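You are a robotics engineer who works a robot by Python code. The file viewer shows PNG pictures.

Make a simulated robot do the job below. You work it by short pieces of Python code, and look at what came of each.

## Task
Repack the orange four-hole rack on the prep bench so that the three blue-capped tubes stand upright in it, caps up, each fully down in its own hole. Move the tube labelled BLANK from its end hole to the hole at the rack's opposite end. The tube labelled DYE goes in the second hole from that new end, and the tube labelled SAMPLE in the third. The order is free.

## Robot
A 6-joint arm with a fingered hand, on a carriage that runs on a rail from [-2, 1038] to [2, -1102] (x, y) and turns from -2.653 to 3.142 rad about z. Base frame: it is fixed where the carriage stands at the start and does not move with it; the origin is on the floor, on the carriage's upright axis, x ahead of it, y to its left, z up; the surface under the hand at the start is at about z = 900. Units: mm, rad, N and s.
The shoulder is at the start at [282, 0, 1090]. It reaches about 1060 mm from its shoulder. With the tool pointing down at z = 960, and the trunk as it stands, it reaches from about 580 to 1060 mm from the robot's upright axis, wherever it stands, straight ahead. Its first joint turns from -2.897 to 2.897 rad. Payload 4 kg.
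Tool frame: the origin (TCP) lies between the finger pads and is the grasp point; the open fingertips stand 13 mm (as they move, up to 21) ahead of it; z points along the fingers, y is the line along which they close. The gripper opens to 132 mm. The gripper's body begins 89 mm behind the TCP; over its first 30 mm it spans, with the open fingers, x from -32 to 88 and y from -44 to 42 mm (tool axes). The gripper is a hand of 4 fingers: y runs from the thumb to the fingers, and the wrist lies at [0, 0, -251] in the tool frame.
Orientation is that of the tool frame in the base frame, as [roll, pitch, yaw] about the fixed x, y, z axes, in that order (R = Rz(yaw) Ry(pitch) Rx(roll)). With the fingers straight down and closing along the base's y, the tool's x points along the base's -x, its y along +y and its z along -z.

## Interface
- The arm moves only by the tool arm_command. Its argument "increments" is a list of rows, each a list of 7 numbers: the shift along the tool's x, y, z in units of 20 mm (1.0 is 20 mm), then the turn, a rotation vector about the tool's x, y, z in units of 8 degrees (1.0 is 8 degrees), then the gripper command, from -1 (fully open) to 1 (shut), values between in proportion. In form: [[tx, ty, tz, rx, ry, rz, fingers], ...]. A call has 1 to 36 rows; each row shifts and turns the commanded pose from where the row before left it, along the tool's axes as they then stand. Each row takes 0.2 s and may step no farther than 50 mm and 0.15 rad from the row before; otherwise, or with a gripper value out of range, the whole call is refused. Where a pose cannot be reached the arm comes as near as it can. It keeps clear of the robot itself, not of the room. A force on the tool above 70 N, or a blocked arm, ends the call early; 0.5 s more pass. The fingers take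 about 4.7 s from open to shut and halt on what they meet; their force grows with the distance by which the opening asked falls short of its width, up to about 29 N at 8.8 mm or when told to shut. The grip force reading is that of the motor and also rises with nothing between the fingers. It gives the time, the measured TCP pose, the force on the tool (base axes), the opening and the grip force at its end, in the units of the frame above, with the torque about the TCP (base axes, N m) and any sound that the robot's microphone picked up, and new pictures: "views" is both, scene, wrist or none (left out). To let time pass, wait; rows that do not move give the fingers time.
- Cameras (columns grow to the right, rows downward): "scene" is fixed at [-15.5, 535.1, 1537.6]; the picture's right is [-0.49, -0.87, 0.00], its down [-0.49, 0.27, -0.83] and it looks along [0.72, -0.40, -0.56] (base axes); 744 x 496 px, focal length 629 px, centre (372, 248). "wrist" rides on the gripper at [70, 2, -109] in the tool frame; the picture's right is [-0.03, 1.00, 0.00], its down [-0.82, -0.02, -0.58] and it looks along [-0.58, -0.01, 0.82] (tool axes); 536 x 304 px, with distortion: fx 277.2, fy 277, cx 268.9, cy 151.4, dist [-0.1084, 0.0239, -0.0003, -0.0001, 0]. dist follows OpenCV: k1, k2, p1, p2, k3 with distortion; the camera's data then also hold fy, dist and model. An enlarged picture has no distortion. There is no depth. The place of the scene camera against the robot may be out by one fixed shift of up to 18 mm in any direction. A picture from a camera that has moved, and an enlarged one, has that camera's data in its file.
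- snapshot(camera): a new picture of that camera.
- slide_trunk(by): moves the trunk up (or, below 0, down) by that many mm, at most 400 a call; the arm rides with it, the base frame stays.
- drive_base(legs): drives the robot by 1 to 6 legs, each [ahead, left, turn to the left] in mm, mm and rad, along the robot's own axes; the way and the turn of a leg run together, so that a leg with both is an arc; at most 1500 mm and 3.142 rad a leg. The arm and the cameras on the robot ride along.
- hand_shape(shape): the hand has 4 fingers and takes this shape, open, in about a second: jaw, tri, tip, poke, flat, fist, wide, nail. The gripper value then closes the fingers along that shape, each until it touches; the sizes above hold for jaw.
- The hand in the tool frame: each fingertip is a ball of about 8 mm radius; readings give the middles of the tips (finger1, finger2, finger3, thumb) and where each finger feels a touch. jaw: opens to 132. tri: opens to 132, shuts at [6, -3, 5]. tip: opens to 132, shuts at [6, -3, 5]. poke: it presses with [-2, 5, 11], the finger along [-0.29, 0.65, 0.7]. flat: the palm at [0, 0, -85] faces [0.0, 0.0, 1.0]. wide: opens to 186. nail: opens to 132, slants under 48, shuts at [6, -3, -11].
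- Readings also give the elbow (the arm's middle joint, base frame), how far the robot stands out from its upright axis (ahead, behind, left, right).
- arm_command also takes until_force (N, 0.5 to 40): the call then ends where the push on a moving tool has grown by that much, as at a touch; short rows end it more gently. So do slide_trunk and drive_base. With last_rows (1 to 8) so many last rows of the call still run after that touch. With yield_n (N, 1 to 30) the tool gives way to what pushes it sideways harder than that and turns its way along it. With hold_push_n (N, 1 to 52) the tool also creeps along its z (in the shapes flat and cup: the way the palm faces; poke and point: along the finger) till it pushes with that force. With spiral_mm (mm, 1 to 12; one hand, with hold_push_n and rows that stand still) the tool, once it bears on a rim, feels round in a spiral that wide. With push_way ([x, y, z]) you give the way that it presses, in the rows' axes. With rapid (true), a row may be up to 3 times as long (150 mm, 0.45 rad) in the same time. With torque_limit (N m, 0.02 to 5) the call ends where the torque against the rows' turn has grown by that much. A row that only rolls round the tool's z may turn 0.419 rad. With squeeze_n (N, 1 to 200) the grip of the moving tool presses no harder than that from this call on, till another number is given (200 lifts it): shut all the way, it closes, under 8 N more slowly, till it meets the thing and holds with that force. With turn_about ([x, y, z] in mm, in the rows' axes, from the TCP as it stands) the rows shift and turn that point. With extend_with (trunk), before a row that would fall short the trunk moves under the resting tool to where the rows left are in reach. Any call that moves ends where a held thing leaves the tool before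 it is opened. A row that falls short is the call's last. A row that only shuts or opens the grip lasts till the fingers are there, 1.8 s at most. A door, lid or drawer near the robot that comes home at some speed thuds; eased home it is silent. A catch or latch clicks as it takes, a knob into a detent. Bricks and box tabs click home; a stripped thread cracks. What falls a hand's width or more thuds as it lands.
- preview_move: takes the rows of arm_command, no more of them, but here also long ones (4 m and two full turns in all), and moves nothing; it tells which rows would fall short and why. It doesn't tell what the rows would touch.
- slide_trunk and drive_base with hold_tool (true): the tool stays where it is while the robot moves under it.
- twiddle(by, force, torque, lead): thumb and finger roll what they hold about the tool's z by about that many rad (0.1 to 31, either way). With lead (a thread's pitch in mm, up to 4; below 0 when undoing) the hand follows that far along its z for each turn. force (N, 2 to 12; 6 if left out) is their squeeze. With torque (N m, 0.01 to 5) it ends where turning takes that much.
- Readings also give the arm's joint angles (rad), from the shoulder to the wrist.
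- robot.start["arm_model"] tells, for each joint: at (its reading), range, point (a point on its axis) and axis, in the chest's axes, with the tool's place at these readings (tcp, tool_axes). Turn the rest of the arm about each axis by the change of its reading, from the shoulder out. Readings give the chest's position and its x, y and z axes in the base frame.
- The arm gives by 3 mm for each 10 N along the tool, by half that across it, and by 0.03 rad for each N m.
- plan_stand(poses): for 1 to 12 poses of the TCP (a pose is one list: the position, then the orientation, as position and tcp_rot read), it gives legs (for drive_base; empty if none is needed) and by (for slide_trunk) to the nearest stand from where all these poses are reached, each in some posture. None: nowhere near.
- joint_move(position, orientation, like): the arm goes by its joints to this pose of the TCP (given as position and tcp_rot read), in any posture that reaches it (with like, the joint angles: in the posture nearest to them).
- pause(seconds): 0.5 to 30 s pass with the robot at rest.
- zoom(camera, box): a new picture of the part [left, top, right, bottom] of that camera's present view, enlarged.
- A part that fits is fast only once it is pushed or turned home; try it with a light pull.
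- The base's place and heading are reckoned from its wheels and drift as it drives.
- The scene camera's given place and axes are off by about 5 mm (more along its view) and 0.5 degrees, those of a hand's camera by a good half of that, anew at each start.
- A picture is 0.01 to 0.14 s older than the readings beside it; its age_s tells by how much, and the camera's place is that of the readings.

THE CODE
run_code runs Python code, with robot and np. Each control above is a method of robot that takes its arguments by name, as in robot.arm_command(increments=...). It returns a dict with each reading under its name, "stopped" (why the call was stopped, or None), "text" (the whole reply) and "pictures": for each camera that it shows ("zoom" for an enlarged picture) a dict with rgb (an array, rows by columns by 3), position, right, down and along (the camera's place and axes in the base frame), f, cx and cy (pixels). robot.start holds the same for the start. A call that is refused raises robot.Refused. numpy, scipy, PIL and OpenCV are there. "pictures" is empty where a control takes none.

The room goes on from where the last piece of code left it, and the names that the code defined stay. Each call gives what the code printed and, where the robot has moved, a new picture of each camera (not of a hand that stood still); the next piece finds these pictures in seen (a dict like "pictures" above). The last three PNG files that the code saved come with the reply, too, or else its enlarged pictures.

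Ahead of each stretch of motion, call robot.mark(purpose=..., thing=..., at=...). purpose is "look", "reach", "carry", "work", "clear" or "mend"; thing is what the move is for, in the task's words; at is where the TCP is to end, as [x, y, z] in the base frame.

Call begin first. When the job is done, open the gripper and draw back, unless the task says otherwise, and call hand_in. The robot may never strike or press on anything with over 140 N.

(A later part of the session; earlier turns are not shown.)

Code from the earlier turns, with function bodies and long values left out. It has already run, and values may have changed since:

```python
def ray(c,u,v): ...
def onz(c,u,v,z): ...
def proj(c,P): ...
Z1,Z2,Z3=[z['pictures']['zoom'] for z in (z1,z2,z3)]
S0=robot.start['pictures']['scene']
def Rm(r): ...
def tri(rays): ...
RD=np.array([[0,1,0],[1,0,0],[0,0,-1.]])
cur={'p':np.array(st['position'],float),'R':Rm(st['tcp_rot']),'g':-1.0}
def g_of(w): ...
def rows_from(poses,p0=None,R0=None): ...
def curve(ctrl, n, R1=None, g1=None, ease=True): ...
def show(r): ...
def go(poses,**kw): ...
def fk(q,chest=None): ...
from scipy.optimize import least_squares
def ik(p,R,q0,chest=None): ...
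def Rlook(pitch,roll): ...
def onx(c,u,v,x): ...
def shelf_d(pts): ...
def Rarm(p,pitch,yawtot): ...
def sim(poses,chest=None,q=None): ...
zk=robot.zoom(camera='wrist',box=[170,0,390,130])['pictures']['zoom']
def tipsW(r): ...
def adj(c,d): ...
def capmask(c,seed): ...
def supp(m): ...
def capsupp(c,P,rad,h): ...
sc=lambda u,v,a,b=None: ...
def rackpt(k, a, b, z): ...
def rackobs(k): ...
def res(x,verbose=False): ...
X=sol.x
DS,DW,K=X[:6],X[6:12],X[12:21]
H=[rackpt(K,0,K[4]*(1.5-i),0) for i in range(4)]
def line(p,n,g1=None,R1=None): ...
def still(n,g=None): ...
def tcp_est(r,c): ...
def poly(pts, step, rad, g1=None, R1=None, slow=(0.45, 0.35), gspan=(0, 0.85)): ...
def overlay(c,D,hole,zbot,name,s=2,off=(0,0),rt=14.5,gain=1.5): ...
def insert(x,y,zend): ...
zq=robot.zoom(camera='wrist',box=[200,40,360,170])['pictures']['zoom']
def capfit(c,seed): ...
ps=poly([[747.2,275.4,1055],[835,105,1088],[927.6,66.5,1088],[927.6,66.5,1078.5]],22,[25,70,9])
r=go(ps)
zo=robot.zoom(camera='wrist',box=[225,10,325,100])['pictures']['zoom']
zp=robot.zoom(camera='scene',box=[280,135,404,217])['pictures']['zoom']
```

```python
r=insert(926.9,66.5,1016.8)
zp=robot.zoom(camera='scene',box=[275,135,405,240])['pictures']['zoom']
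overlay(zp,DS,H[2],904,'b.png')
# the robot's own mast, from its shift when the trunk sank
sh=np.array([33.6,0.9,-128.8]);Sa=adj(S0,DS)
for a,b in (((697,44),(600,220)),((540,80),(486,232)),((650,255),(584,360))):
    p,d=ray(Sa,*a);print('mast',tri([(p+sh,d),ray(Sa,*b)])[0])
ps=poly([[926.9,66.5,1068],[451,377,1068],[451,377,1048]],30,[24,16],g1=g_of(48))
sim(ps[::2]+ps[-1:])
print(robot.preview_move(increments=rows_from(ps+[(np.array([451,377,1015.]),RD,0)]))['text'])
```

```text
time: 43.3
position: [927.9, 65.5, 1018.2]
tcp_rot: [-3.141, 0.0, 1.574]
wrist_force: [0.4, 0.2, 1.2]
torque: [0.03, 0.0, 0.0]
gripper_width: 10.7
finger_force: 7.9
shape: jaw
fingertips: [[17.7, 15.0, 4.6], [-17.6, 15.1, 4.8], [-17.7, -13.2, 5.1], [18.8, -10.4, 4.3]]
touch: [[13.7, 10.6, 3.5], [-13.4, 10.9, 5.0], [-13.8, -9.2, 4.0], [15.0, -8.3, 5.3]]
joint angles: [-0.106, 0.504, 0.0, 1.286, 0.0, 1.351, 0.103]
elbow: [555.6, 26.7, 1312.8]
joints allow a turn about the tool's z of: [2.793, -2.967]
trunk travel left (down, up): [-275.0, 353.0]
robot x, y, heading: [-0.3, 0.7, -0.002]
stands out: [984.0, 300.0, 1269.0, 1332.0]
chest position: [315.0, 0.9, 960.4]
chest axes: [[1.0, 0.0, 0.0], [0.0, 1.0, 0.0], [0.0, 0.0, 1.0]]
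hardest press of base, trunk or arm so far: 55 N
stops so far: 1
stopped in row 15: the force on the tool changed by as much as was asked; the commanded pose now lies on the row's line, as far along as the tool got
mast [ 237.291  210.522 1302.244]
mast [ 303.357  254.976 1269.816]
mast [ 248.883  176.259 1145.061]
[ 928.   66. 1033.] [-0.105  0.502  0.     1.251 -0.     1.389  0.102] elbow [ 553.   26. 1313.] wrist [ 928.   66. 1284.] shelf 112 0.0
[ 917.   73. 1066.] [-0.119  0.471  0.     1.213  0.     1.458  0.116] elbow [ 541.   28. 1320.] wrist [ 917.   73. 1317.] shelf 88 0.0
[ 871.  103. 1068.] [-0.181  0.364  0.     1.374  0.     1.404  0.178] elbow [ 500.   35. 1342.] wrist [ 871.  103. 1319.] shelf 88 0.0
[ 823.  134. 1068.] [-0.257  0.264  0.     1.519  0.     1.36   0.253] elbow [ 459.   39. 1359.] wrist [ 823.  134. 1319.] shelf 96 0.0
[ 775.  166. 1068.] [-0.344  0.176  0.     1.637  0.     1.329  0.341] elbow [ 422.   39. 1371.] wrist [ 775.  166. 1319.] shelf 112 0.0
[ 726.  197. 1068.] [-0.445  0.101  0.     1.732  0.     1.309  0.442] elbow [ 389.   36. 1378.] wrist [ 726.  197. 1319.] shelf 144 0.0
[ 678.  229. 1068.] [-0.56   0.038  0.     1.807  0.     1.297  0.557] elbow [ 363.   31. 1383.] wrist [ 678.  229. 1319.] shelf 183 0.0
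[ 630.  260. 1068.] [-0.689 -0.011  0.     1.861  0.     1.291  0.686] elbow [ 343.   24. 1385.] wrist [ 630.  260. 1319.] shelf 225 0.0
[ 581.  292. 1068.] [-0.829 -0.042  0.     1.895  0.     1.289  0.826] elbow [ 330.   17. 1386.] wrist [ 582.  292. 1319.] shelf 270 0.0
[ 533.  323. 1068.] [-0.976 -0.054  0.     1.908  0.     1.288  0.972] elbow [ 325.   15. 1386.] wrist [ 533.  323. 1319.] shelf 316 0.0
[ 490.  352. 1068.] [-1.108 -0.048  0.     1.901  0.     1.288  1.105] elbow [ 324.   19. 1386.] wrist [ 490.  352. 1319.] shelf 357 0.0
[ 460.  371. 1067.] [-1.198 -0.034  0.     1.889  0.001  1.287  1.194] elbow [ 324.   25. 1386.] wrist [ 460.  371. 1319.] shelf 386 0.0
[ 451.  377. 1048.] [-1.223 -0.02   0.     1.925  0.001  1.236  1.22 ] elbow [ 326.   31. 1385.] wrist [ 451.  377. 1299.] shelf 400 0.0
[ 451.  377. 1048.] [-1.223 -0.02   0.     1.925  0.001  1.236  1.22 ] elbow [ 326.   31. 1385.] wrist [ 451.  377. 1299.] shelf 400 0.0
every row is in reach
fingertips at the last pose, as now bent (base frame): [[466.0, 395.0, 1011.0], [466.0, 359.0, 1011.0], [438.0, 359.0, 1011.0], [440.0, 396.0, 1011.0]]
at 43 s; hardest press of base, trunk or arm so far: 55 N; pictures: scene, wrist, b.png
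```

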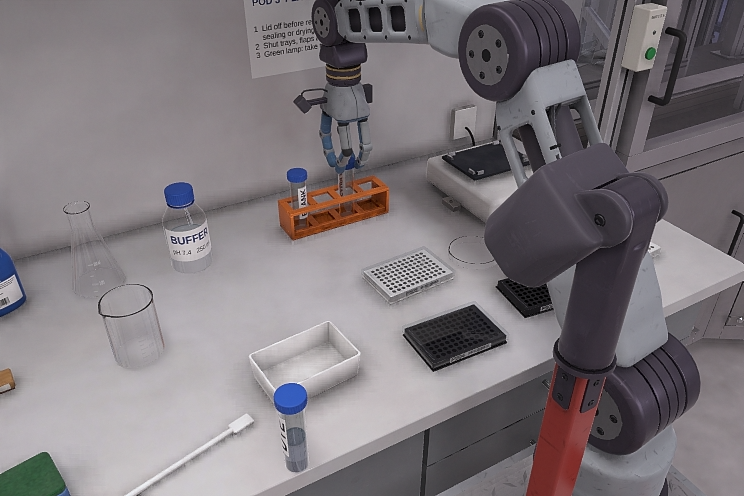

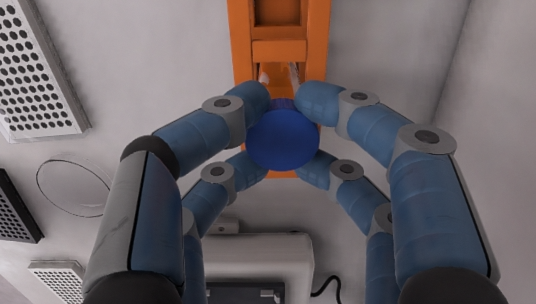

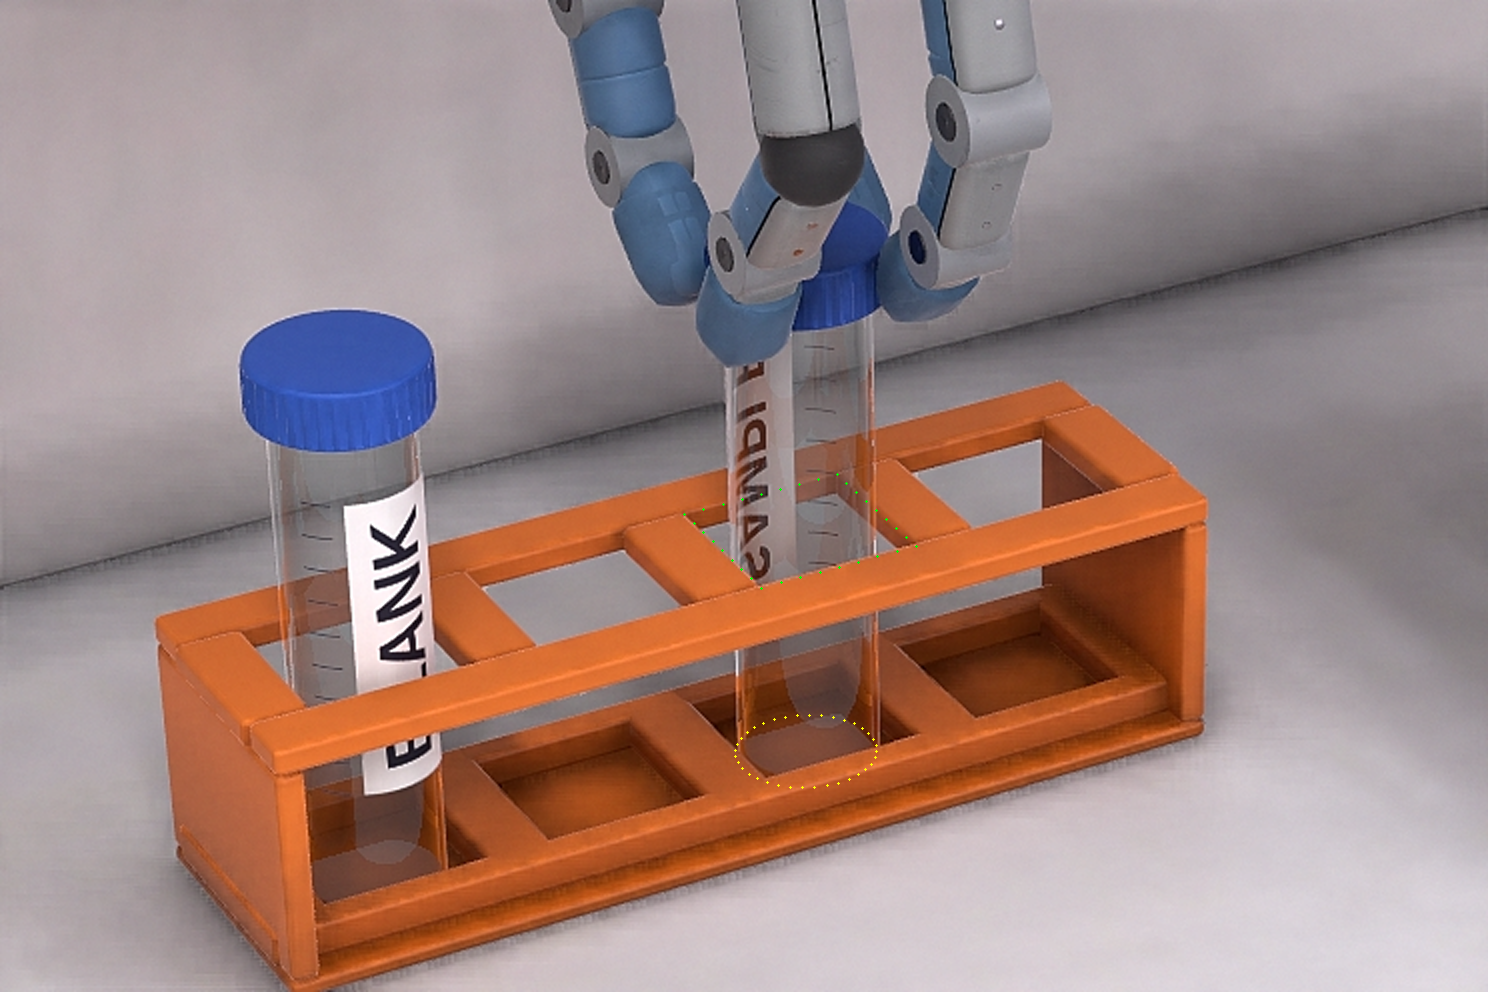

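```python
cur['p']=np.array([927.4,66.0,1018.2]);cur['R']=RD
for xx in (440,425,410,390,360,320):
    t=robot.preview_move(increments=rows_from([(np.array([927.4,66,1068.]),RD,0),(np.array([600,330,1068.]),RD,0),(np.array([500,377,1015.]),RD,0),(np.array([xx,377,1015.]),RD,0)]))['text']
    print(xx,t)
z=robot.zoom(camera='scene',box=[470,130,690,300])
```

```text
440 every row is in reach
fingertips at the last pose, as now bent (base frame): [[455.0, 393.0, 1011.0], [455.0, 357.0, 1011.0], [427.0, 357.0, 1011.0], [429.0, 394.0, 1011.0]]
425 every row is in reach
fingertips at the last pose, as now bent (base frame): [[440.0, 393.0, 1011.0], [440.0, 357.0, 1011.0], [412.0, 357.0, 1011.0], [414.0, 394.0, 1011.0]]
410 every row is in reach
fingertips at the last pose, as now bent (base frame): [[425.0, 393.0, 1011.0], [425.0, 357.0, 1011.0], [397.0, 357.0, 1011.0], [399.0, 394.0, 1011.0]]
390 every row is in reach
fingertips at the last pose, as now bent (base frame): [[405.0, 393.0, 1011.0], [405.0, 357.0, 1011.0], [377.0, 357.0, 1011.0], [379.0, 394.0, 1011.0]]
360 every row is in reach
fingertips at the last pose, as now bent (base frame): [[375.0, 393.0, 1011.0], [375.0, 357.0, 1011.0], [347.0, 357.0, 1011.0], [349.0, 394.0, 1011.0]]
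320 would fall short: row 4 (row 4: the arm would meet the robot's body; short by 30.0 mm and 0.0 rad; the last pose is in reach with the trunk moved by -100.0 mm; with extend_with the robot looks for a place from which the rows are in reach)
fingertips at the last pose, as now bent (base frame): [[335.0, 393.0, 1011.0], [335.0, 357.0, 1011.0], [307.0, 357.0, 1011.0], [309.0, 394.0, 1011.0]]
at 43 s; hardest press of base, trunk or arm so far: 55 N; pictures: scene, wrist, 072_zoom.png
```

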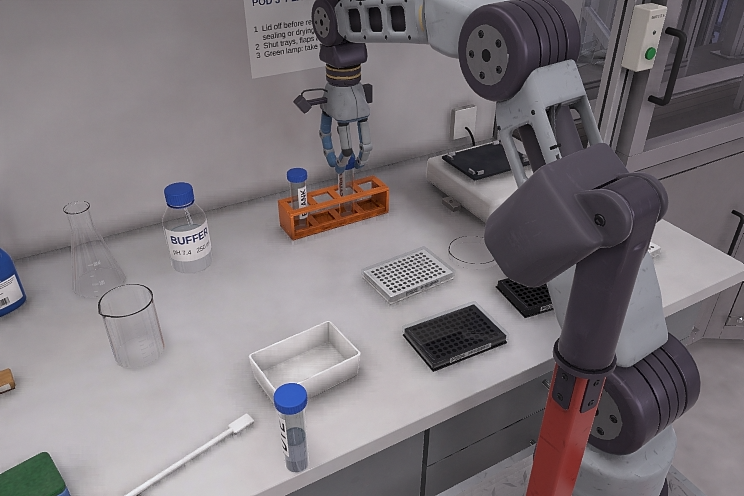

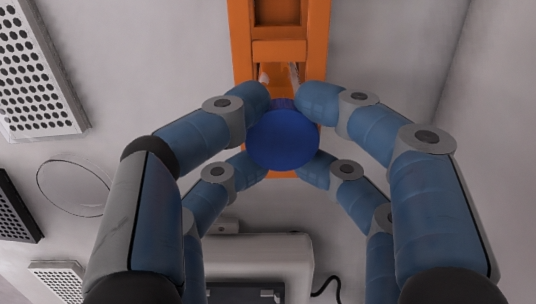

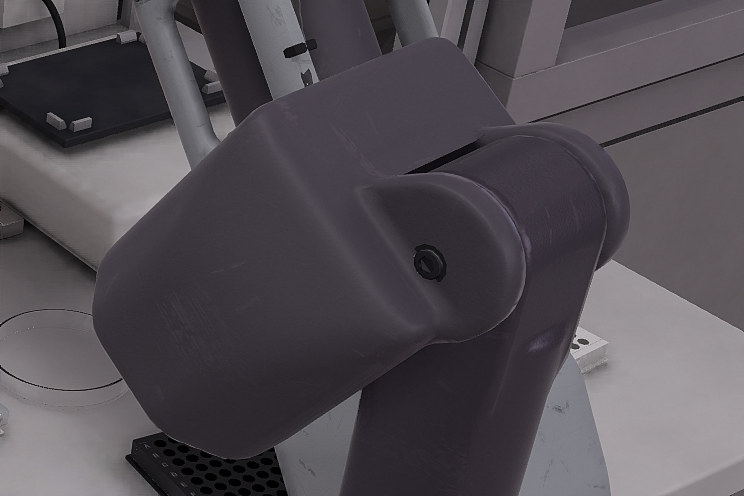

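```python
robot.mark(purpose='clear',thing='tube labelled SAMPLE',at=[927.4,66,1060])
r=go(still(1,g_of(48)))
assert r['gripper_width']>38
ps=poly([[927.4,66,1068],[451,377.5,1068],[451,377.5,1048]],30,[22,16],g1=g_of(48))
robot.mark(purpose='reach',thing='tube labelled DYE',at=[451,376.5,1016])
r=go(ps)
zq=robot.zoom(camera='wrist',box=[200,30,360,160])['pictures']['zoom']
zr=robot.zoom(camera='scene',box=[200,310,380,490])['pictures']['zoom']
print(capfit(zq,(275,175)),tcp_est(r,zq),cur['p'])
```

```text
time: 45.7
position: [927.9, 65.6, 1017.7]
tcp_rot: [-3.141, 0.0, 1.574]
wrist_force: [-0.1, 0.6, 0.6]
mean force: [0.04, -0.01, 0.6]
torque: [0.0, 0.02, -0.01]
gripper_width: 48.4
finger_force: 0.1
shape: jaw
fingertips: [[18.2, 31.8, 5.8], [-17.6, 33.5, 5.0], [-17.4, -31.6, 5.5], [17.7, -32.0, 5.3]]
joint angles: [-0.106, 0.504, 0.0, 1.288, 0.0, 1.351, 0.103]
elbow: [555.6, 26.7, 1312.8]
joints allow a turn about the tool's z of: [2.793, -2.967]
trunk travel left (down, up): [-275.0, 353.0]
robot x, y, heading: [-0.3, 0.7, -0.002]
stands out: [995.0, 300.0, 1269.0, 1332.0]
chest position: [315.1, 0.9, 960.4]
chest axes: [[1.0, 0.0, 0.0], [0.0, 1.0, 0.0], [0.0, 0.0, 1.0]]
hardest press of base, trunk or arm so far: 55 N
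stops so far: 1
time: 51.2
position: [450.4, 375.6, 1048.4]
tcp_rot: [-3.141, 0.002, 1.575]
wrist_force: [-0.7, 0.2, -0.3]
torque: [-0.02, 0.03, 0.01]
gripper_width: 48.4
finger_force: 0.0
shape: jaw
fingertips: [[18.2, 31.8, 5.8], [-17.6, 33.5, 5.0], [-17.4, -31.6, 5.5], [17.7, -32.0, 5.3]]
joint angles: [-1.225, -0.023, 0.0, 1.927, 0.0, 1.237, 1.222]
elbow: [325.0, 29.9, 1385.3]
joints allow a turn about the tool's z of: [1.745, -4.189]
trunk travel left (down, up): [-275.0, 353.0]
robot x, y, heading: [-0.3, 0.7, -0.002]
stands out: [518.0, 300.0, 1269.0, 1332.0]
chest position: [315.1, 0.9, 960.4]
chest axes: [[1.0, 0.0, 0.0], [0.0, 1.0, 0.0], [0.0, 0.0, 1.0]]
hardest press of base, trunk or arm so far: 55 N
stops so far: 1
(array([ 454.03 ,  378.231, 1017.511]), array([  3.72 ,   2.821, -32.219]), np.float64(1.04616064083244)) (array([ 450.727,  375.874, 1049.24 ]), array([ 450.4,  375.6, 1048.4]), array([ 450.246,  376.139, 1048.691])) [ 451.   377.5 1048. ]
at 51 s; hardest press of base, trunk or arm so far: 55 N; pictures: scene, wrist, 076_zoom.png, 077_zoom.png
```

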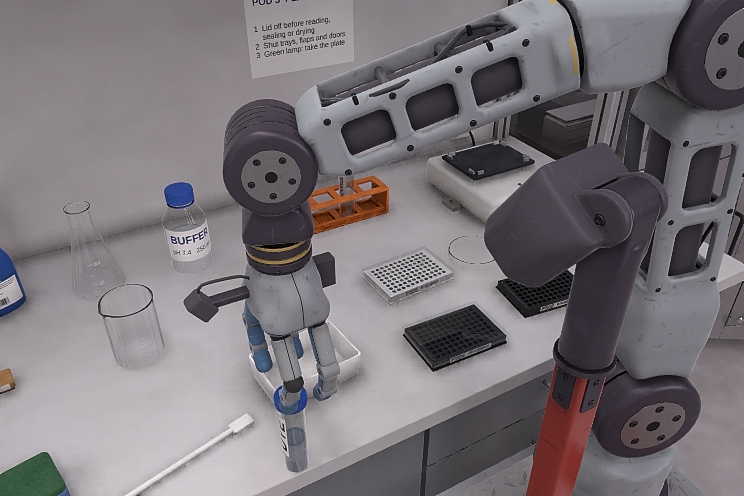

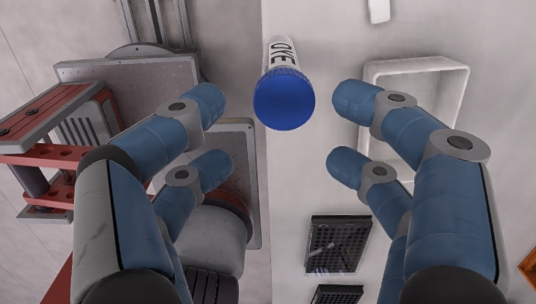

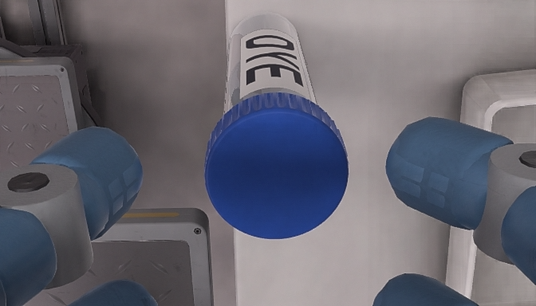

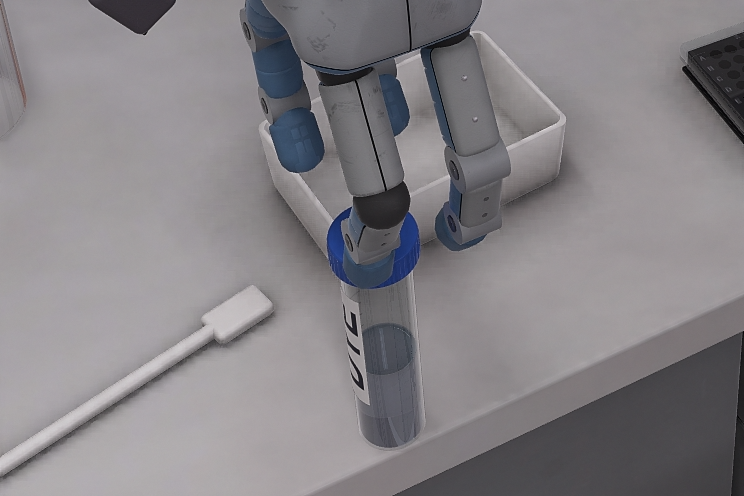

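```python
r=go(line([454.2,379.7,1014.7],5,g_of(40),RD))
if r['stopped'] is None:
    r=go(still(2,1.0),squeeze_n=10)
z=robot.zoom(camera='scene',box=[220,345,360,485])
```

```text
time: 52.6
position: [452.6, 379.5, 1016.1]
tcp_rot: [-3.141, 0.001, 1.575]
wrist_force: [-0.4, -0.1, -0.7]
torque: [-0.06, -0.01, -0.03]
gripper_width: 39.3
finger_force: 0.1
shape: jaw
fingertips: [[17.5, 26.8, 6.0], [-18.1, 27.7, 5.5], [-18.4, -27.5, 4.9], [17.5, -27.5, 5.2]]
joint angles: [-1.223, 0.007, 0.0, 1.986, 0.002, 1.15, 1.22]
elbow: [331.0, 39.7, 1384.8]
joints allow a turn about the tool's z of: [1.745, -4.189]
trunk travel left (down, up): [-275.0, 353.0]
robot x, y, heading: [-0.3, 0.7, -0.002]
stands out: [517.0, 300.0, 1269.0, 1332.0]
chest position: [315.1, 0.9, 960.4]
chest axes: [[1.0, 0.0, 0.0], [0.0, 1.0, 0.0], [0.0, 0.0, 1.0]]
hardest press of base, trunk or arm so far: 55 N
stops so far: 1
time: 54.4
position: [452.5, 379.4, 1016.0]
tcp_rot: [-3.141, 0.001, 1.575]
wrist_force: [-1.0, 0.1, 0.0]
mean force: [0.1, 0.21, 0.26]
torque: [0.01, 0.04, -0.01]
gripper_width: 13.2
finger_force: 10.0
shape: jaw
fingertips: [[18.1, 14.2, 5.0], [-18.0, 13.2, 5.0], [-18.1, -12.9, 5.2], [19.2, -12.6, 4.4]]
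touch: [[15.4, 10.0, 6.0], [-14.6, 9.7, 5.2], [-14.3, -8.3, 4.5], [14.1, -9.2, 4.6]]
joint angles: [-1.223, 0.007, 0.0, 1.986, 0.002, 1.148, 1.22]
elbow: [331.0, 39.7, 1384.8]
joints allow a turn about the tool's z of: [1.745, -4.189]
trunk travel left (down, up): [-275.0, 353.0]
robot x, y, heading: [-0.3, 0.7, -0.002]
stands out: [508.0, 300.0, 1269.0, 1332.0]
chest position: [315.1, 0.9, 960.4]
chest axes: [[1.0, 0.0, 0.0], [0.0, 1.0, 0.0], [0.0, 0.0, 1.0]]
hardest press of base, trunk or arm so far: 55 N
stops so far: 1
at 54 s; hardest press of base, trunk or arm so far: 55 N; pictures: scene, wrist, 081_zoom.png
```

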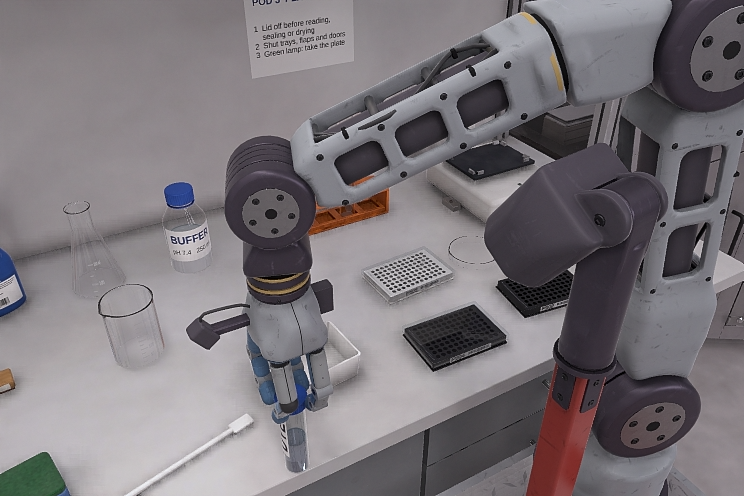

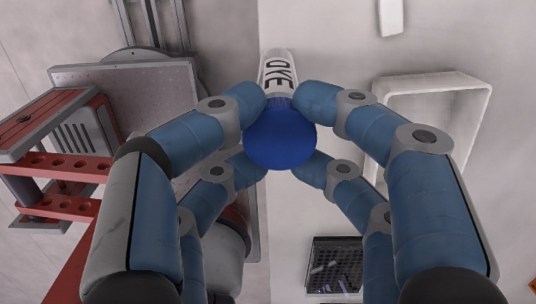

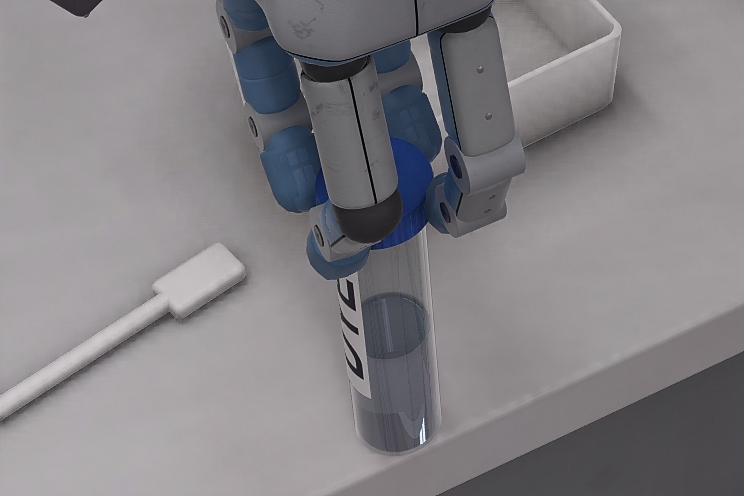

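```python
ps=poly([[454.2,379.7,1086],[820,114.6,1087],[928,114.6,1087],[928,114.6,1078]],26,[35,54,9])
sim(ps[::4]);print(len(ps))
robot.mark(purpose='carry',thing='tube labelled DYE',at=[928.8,113.8,1019])
r=go(ps)
zo=robot.zoom(camera='wrist',box=[225,10,325,100])['pictures']['zoom']
zp=robot.zoom(camera='scene',box=[260,140,384,222])['pictures']['zoom']
overlay(zo,DW,H[1],963,'a.png',2.5);overlay(zp,DS,H[1],963,'b.png')
```

```text
[ 454.  380. 1027.] [-1.219  0.001  0.     1.959 -0.     1.181  1.219] elbow [ 329.   39. 1384.] wrist [ 454.  380. 1279.] shelf 404 0.0
[ 483.  359. 1086.] [-1.131 -0.047  0.     1.852 -0.     1.336  1.131] elbow [ 324.   19. 1386.] wrist [ 483.  359. 1337.] shelf 359 0.0
[ 565.  299. 1086.] [-0.874 -0.061  0.     1.866 -0.     1.336  0.874] elbow [ 324.   12. 1386.] wrist [ 565.  299. 1338.] shelf 280 0.0
[ 646.  240. 1087.] [-0.626 -0.015  0.     1.817 -0.     1.34   0.626] elbow [ 342.   21. 1385.] wrist [ 646.  240. 1338.] shelf 203 0.0
[ 728.  181. 1087.] [-0.412  0.082  0.     1.705 -0.     1.354  0.412] elbow [ 384.   31. 1380.] wrist [ 728.  181. 1338.] shelf 131 0.0
[ 812.  126. 1087.] [-0.247  0.229  0.     1.517 -0.     1.396  0.247] elbow [ 446.   34. 1364.] wrist [ 812.  126. 1338.] shelf 80 0.0
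[ 898.  115. 1087.] [-0.193  0.438  0.     1.21  -0.     1.494  0.192] elbow [ 527.   42. 1327.] wrist [ 898.  115. 1338.] shelf 71 0.0
28
time: 60.5
position: [928.1, 112.8, 1078.4]
tcp_rot: [-3.141, 0.001, 1.575]
wrist_force: [0.4, 0.5, -1.2]
torque: [-0.01, 0.02, 0.0]
gripper_width: 13.2
finger_force: 10.1
shape: jaw
fingertips: [[18.1, 14.2, 5.0], [-18.0, 13.2, 5.0], [-18.1, -12.9, 5.2], [19.2, -12.6, 4.4]]
touch: [[14.8, 9.6, 4.0], [-14.4, 9.4, 5.1], [-14.9, -9.1, 4.9], [14.2, -9.5, 4.0]]
joint angles: [-0.182, 0.52, 0.0, 1.1, 0.0, 1.524, 0.178]
elbow: [555.4, 43.0, 1313.4]
joints allow a turn about the tool's z of: [2.793, -3.142]
trunk travel left (down, up): [-275.0, 353.0]
robot x, y, heading: [-0.3, 0.7, -0.002]
stands out: [984.0, 300.0, 1269.0, 1332.0]
chest position: [315.1, 0.9, 960.4]
chest axes: [[1.0, 0.0, 0.0], [0.0, 1.0, 0.0], [0.0, 0.0, 1.0]]
hardest press of base, trunk or arm so far: 55 N
stops so far: 1
at 60 s; hardest press of base, trunk or arm so far: 55 N; pictures: scene, wrist, a.png, b.png
```

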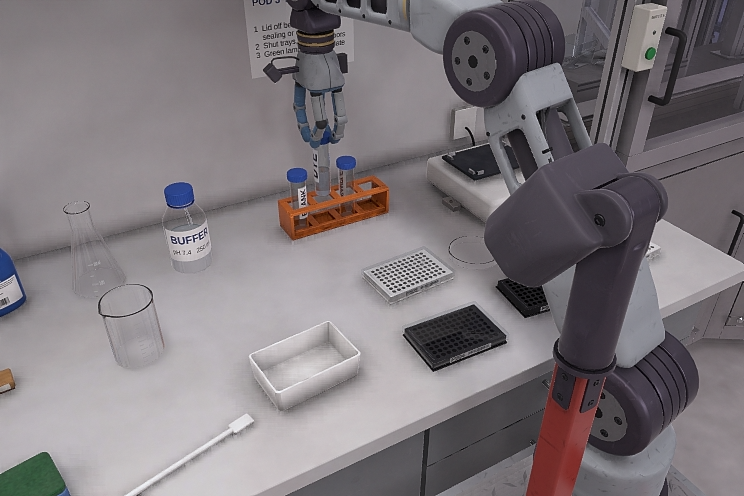

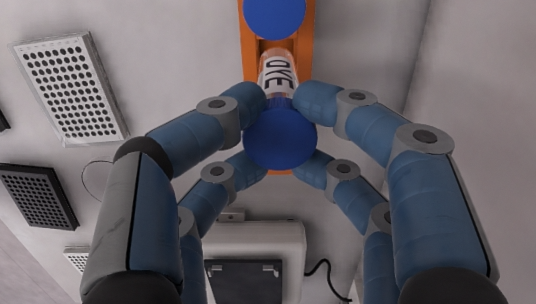

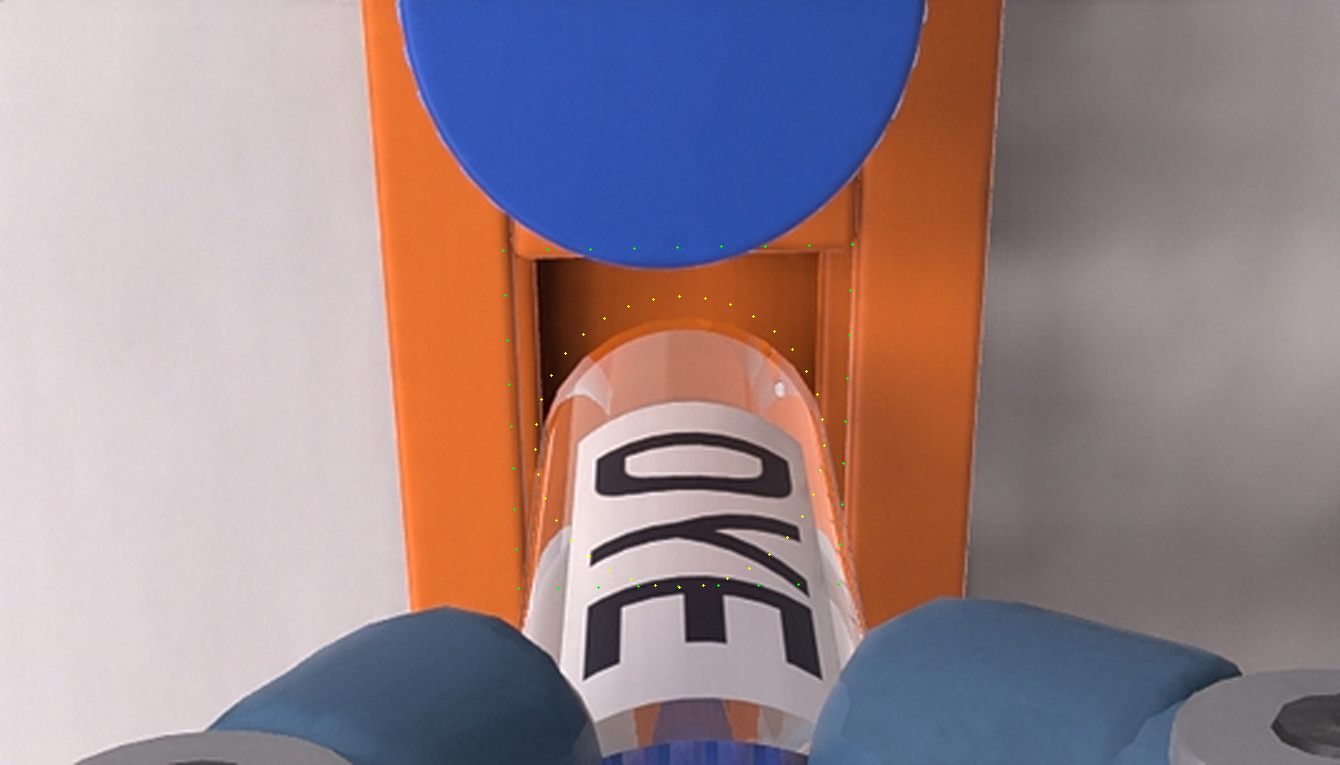

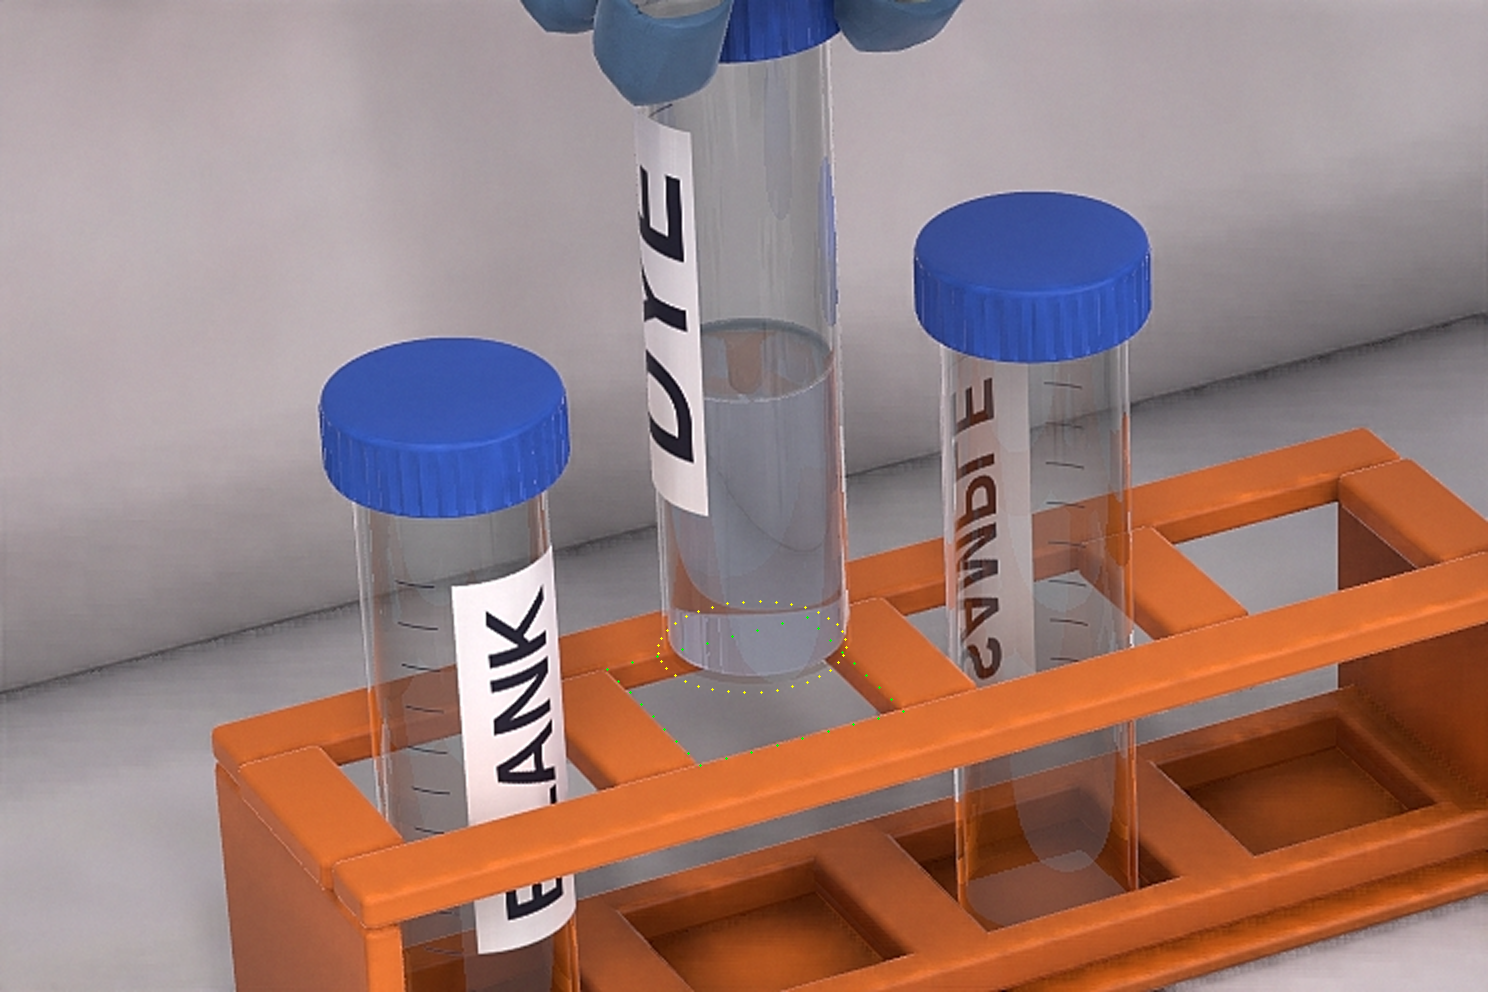

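```python
r=insert(928.0,115.3,1015.5)
zp=robot.zoom(camera='scene',box=[270,135,400,245])['pictures']['zoom']
overlay(zp,DS,H[1],904,'b.png')
```

```text
time: 64.0
position: [927.5, 112.8, 1018.3]
tcp_rot: [3.14, 0.001, 1.575]
wrist_force: [0.6, -0.2, 3.4]
torque: [0.02, -0.04, -0.03]
gripper_width: 14.0
finger_force: 10.0
shape: jaw
fingertips: [[18.1, 14.2, 5.0], [-18.0, 13.2, 5.0], [-17.2, -12.8, 3.9], [18.2, -13.4, 3.8]]
touch: [[15.6, 9.7, 4.5], [-13.7, 10.0, 5.3], [-14.6, -8.9, 4.5], [13.7, -9.2, 4.1]]
joint angles: [-0.183, 0.524, 0.0, 1.258, 0.0, 1.361, 0.182]
elbow: [555.7, 45.0, 1309.2]
joints allow a turn about the tool's z of: [2.793, -3.142]
trunk travel left (down, up): [-275.0, 353.0]
robot x, y, heading: [-0.3, 0.7, -0.002]
stands out: [983.0, 300.0, 1269.0, 1332.0]
chest position: [315.0, 0.9, 960.4]
chest axes: [[1.0, 0.0, 0.0001], [0.0, 1.0, 0.0], [-0.0001, 0.0, 1.0]]
hardest press of base, trunk or arm so far: 55 N
stops so far: 1
at 64 s; hardest press of base, trunk or arm so far: 55 N; pictures: scene, wrist, b.png
```

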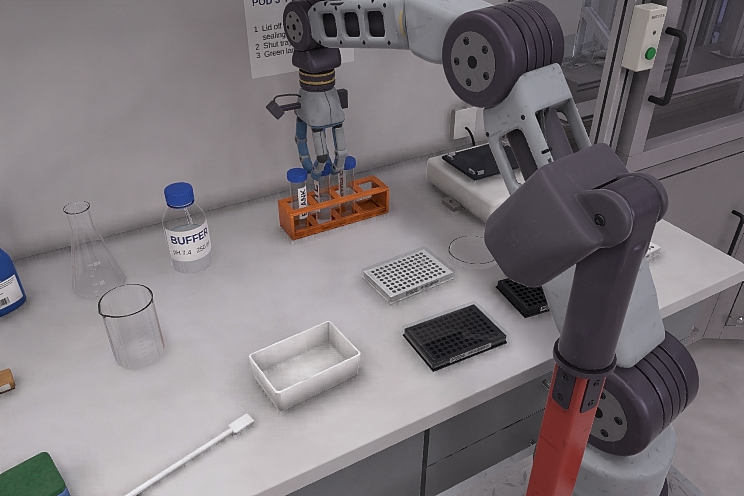

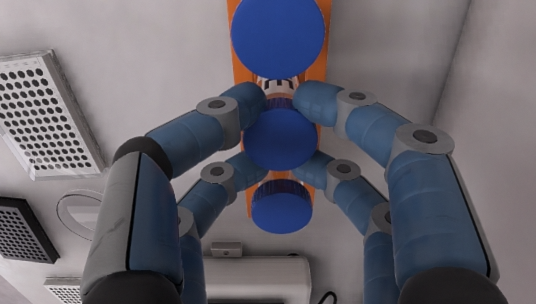

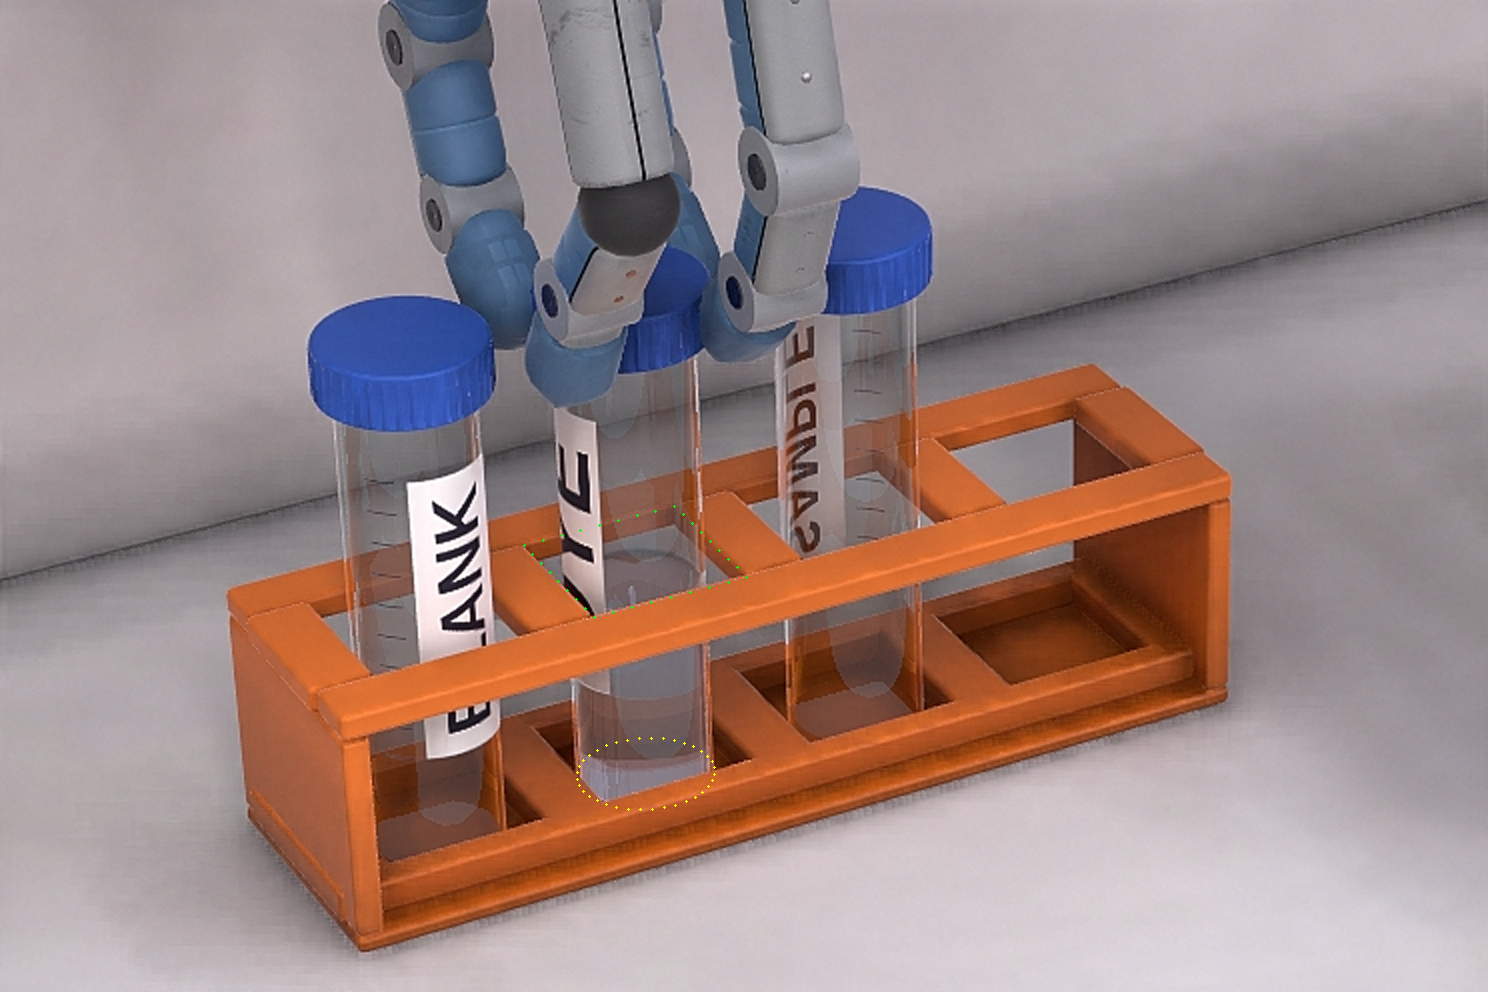

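```python
robot.mark(purpose='clear',thing='tube labelled DYE',at=[730,20,1085])
r=go(still(1,g_of(48)))
assert r['gripper_width']>38
ps=poly([[928,115.3,1072],[730,20,1085]],22,[24],g1=-1.0,gspan=(0.0,0.9))
sim(ps[::3])
r=go(ps)
zz=robot.zoom(camera='scene',box=[270,145,400,245])['pictures']['zoom']
ca=adj(zz,DS)
for name,h,c in (('BLANK',H[0],zz),('DYE',H[1],zz),('SAMPLE',H[2],zz),('BLANK at start',H[3],Z1)):
    ca=adj(c,DS);sp=supp(capmask(c,proj(ca,[h[0],h[1],1021])[0]))
    s=least_squares(lambda p:capsupp(ca,np.array([h[0],*p]),X[24],X[25])-sp,[h[1],1021])
    print(name,'y, cap top z',s.x,'hole y',h[1])
```

```text
time: 65.5
position: [928.2, 113.9, 1016.3]
tcp_rot: [-3.141, 0.001, 1.575]
wrist_force: [-0.2, 0.0, -0.2]
mean force: [-0.04, 0.3, 1.61]
torque: [0.03, 0.02, -0.04]
gripper_width: 50.1
finger_force: 0.1
shape: jaw
fingertips: [[17.3, 31.8, 5.8], [-18.0, 32.2, 5.1], [-18.0, -32.4, 4.7], [18.4, -32.8, 5.0]]
joint angles: [-0.183, 0.525, 0.0, 1.258, 0.0, 1.36, 0.18]
elbow: [559.4, 45.7, 1308.2]
joints allow a turn about the tool's z of: [2.793, -3.142]
trunk travel left (down, up): [-275.0, 353.0]
robot x, y, heading: [-0.3, 0.7, -0.002]
stands out: [995.0, 300.0, 1269.0, 1332.0]
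chest position: [315.1, 0.9, 960.4]
chest axes: [[1.0, 0.0, 0.0], [0.0, 1.0, 0.0], [0.0, 0.0, 1.0]]
hardest press of base, trunk or arm so far: 55 N
stops so far: 1
[ 928.  115. 1026.] [-0.184  0.523  0.     1.233 -0.     1.385  0.184] elbow [ 558.   46. 1308.] wrist [ 928.  115. 1277.] shelf 117 0.0
[ 919.  111. 1070.] [-0.18   0.491  0.     1.17  -0.     1.48   0.18 ] elbow [ 547.   43. 1315.] wrist [ 919.  111. 1321.] shelf 86 0.0
[ 862.   83. 1076.] [-0.15   0.33   0.     1.401 -0.     1.41   0.15 ] elbow [ 489.   27. 1348.] wrist [ 862.   83. 1328.] shelf 82 0.0
[ 805.   56. 1080.] [-0.112  0.183  0.     1.596 -0.     1.362  0.112] elbow [ 431.   14. 1370.] wrist [ 805.   56. 1332.] shelf 89 0.0
[ 757.   33. 1083.] [-0.072  0.066  0.     1.734 -0.     1.342  0.072] elbow [ 383.    6. 1381.] wrist [ 757.   33. 1335.] shelf 111 0.0
[ 730.   20. 1085.] [-0.046  0.     0.     1.804 -0.     1.337  0.046] elbow [ 355.    3. 1384.] wrist [ 730.   20. 1336.] shelf 130 0.0
time: 69.2
position: [728.2, 17.8, 1086.9]
tcp_rot: [-3.141, 0.001, 1.575]
wrist_force: [0.1, -0.1, -0.2]
torque: [0.01, -0.02, -0.03]
gripper_width: 121.3
finger_force: 0.0
shape: jaw
fingertips: [[18.0, 71.6, 4.8], [-17.4, 73.1, 5.6], [-17.8, -71.8, 4.6], [18.2, -71.6, 4.3]]
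joint angles: [-0.042, -0.005, 0.0, 1.808, 0.0, 1.339, 0.04]
elbow: [356.4, 1.6, 1383.5]
joints allow a turn about the tool's z of: [2.967, -2.967]
trunk travel left (down, up): [-275.0, 353.0]
robot x, y, heading: [-0.3, 0.7, -0.002]
stands out: [810.0, 300.0, 1269.0, 1332.0]
chest position: [315.0, 0.9, 960.4]
chest axes: [[1.0, 0.0, 0.0001], [0.0, 1.0, 0.0], [-0.0001, 0.0, 1.0]]
hardest press of base, trunk or arm so far: 55 N
stops so far: 1
BLANK y, cap top z [ 161.604 1019.357] hole y 161.73859103738488
DYE y, cap top z [ 113.186 1020.074] hole y 113.78201173253244
SAMPLE y, cap top z [  63.76  1020.624] hole y 65.82543242768001
BLANK at start y, cap top z [  19.25  1021.296] hole y 17.868853122827588
at 69 s; hardest press of base, trunk or arm so far: 55 N; pictures: scene, wrist, 092_zoom.png
```

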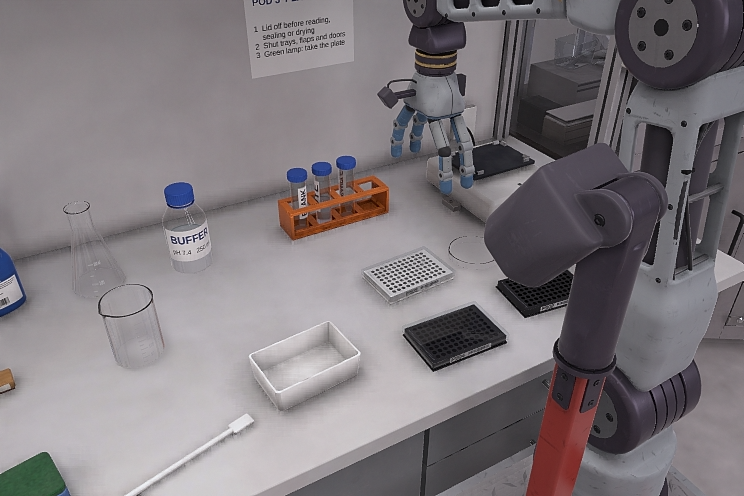

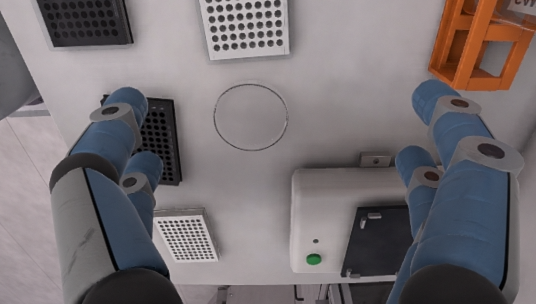

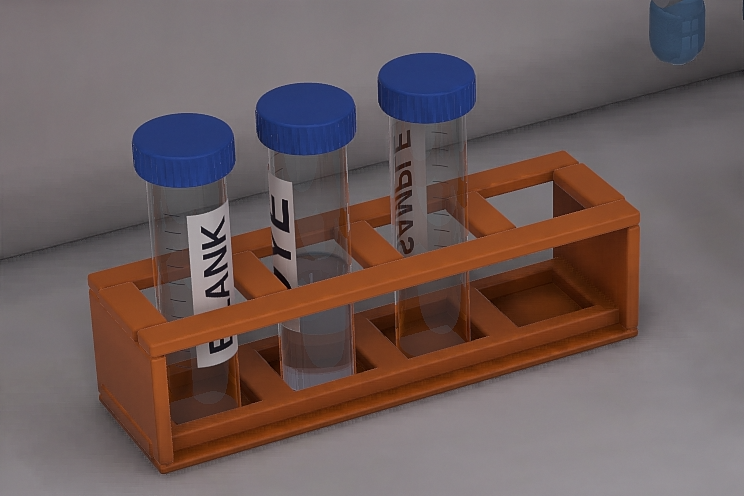

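Request:
hand_in()

```text
Handed in.
```

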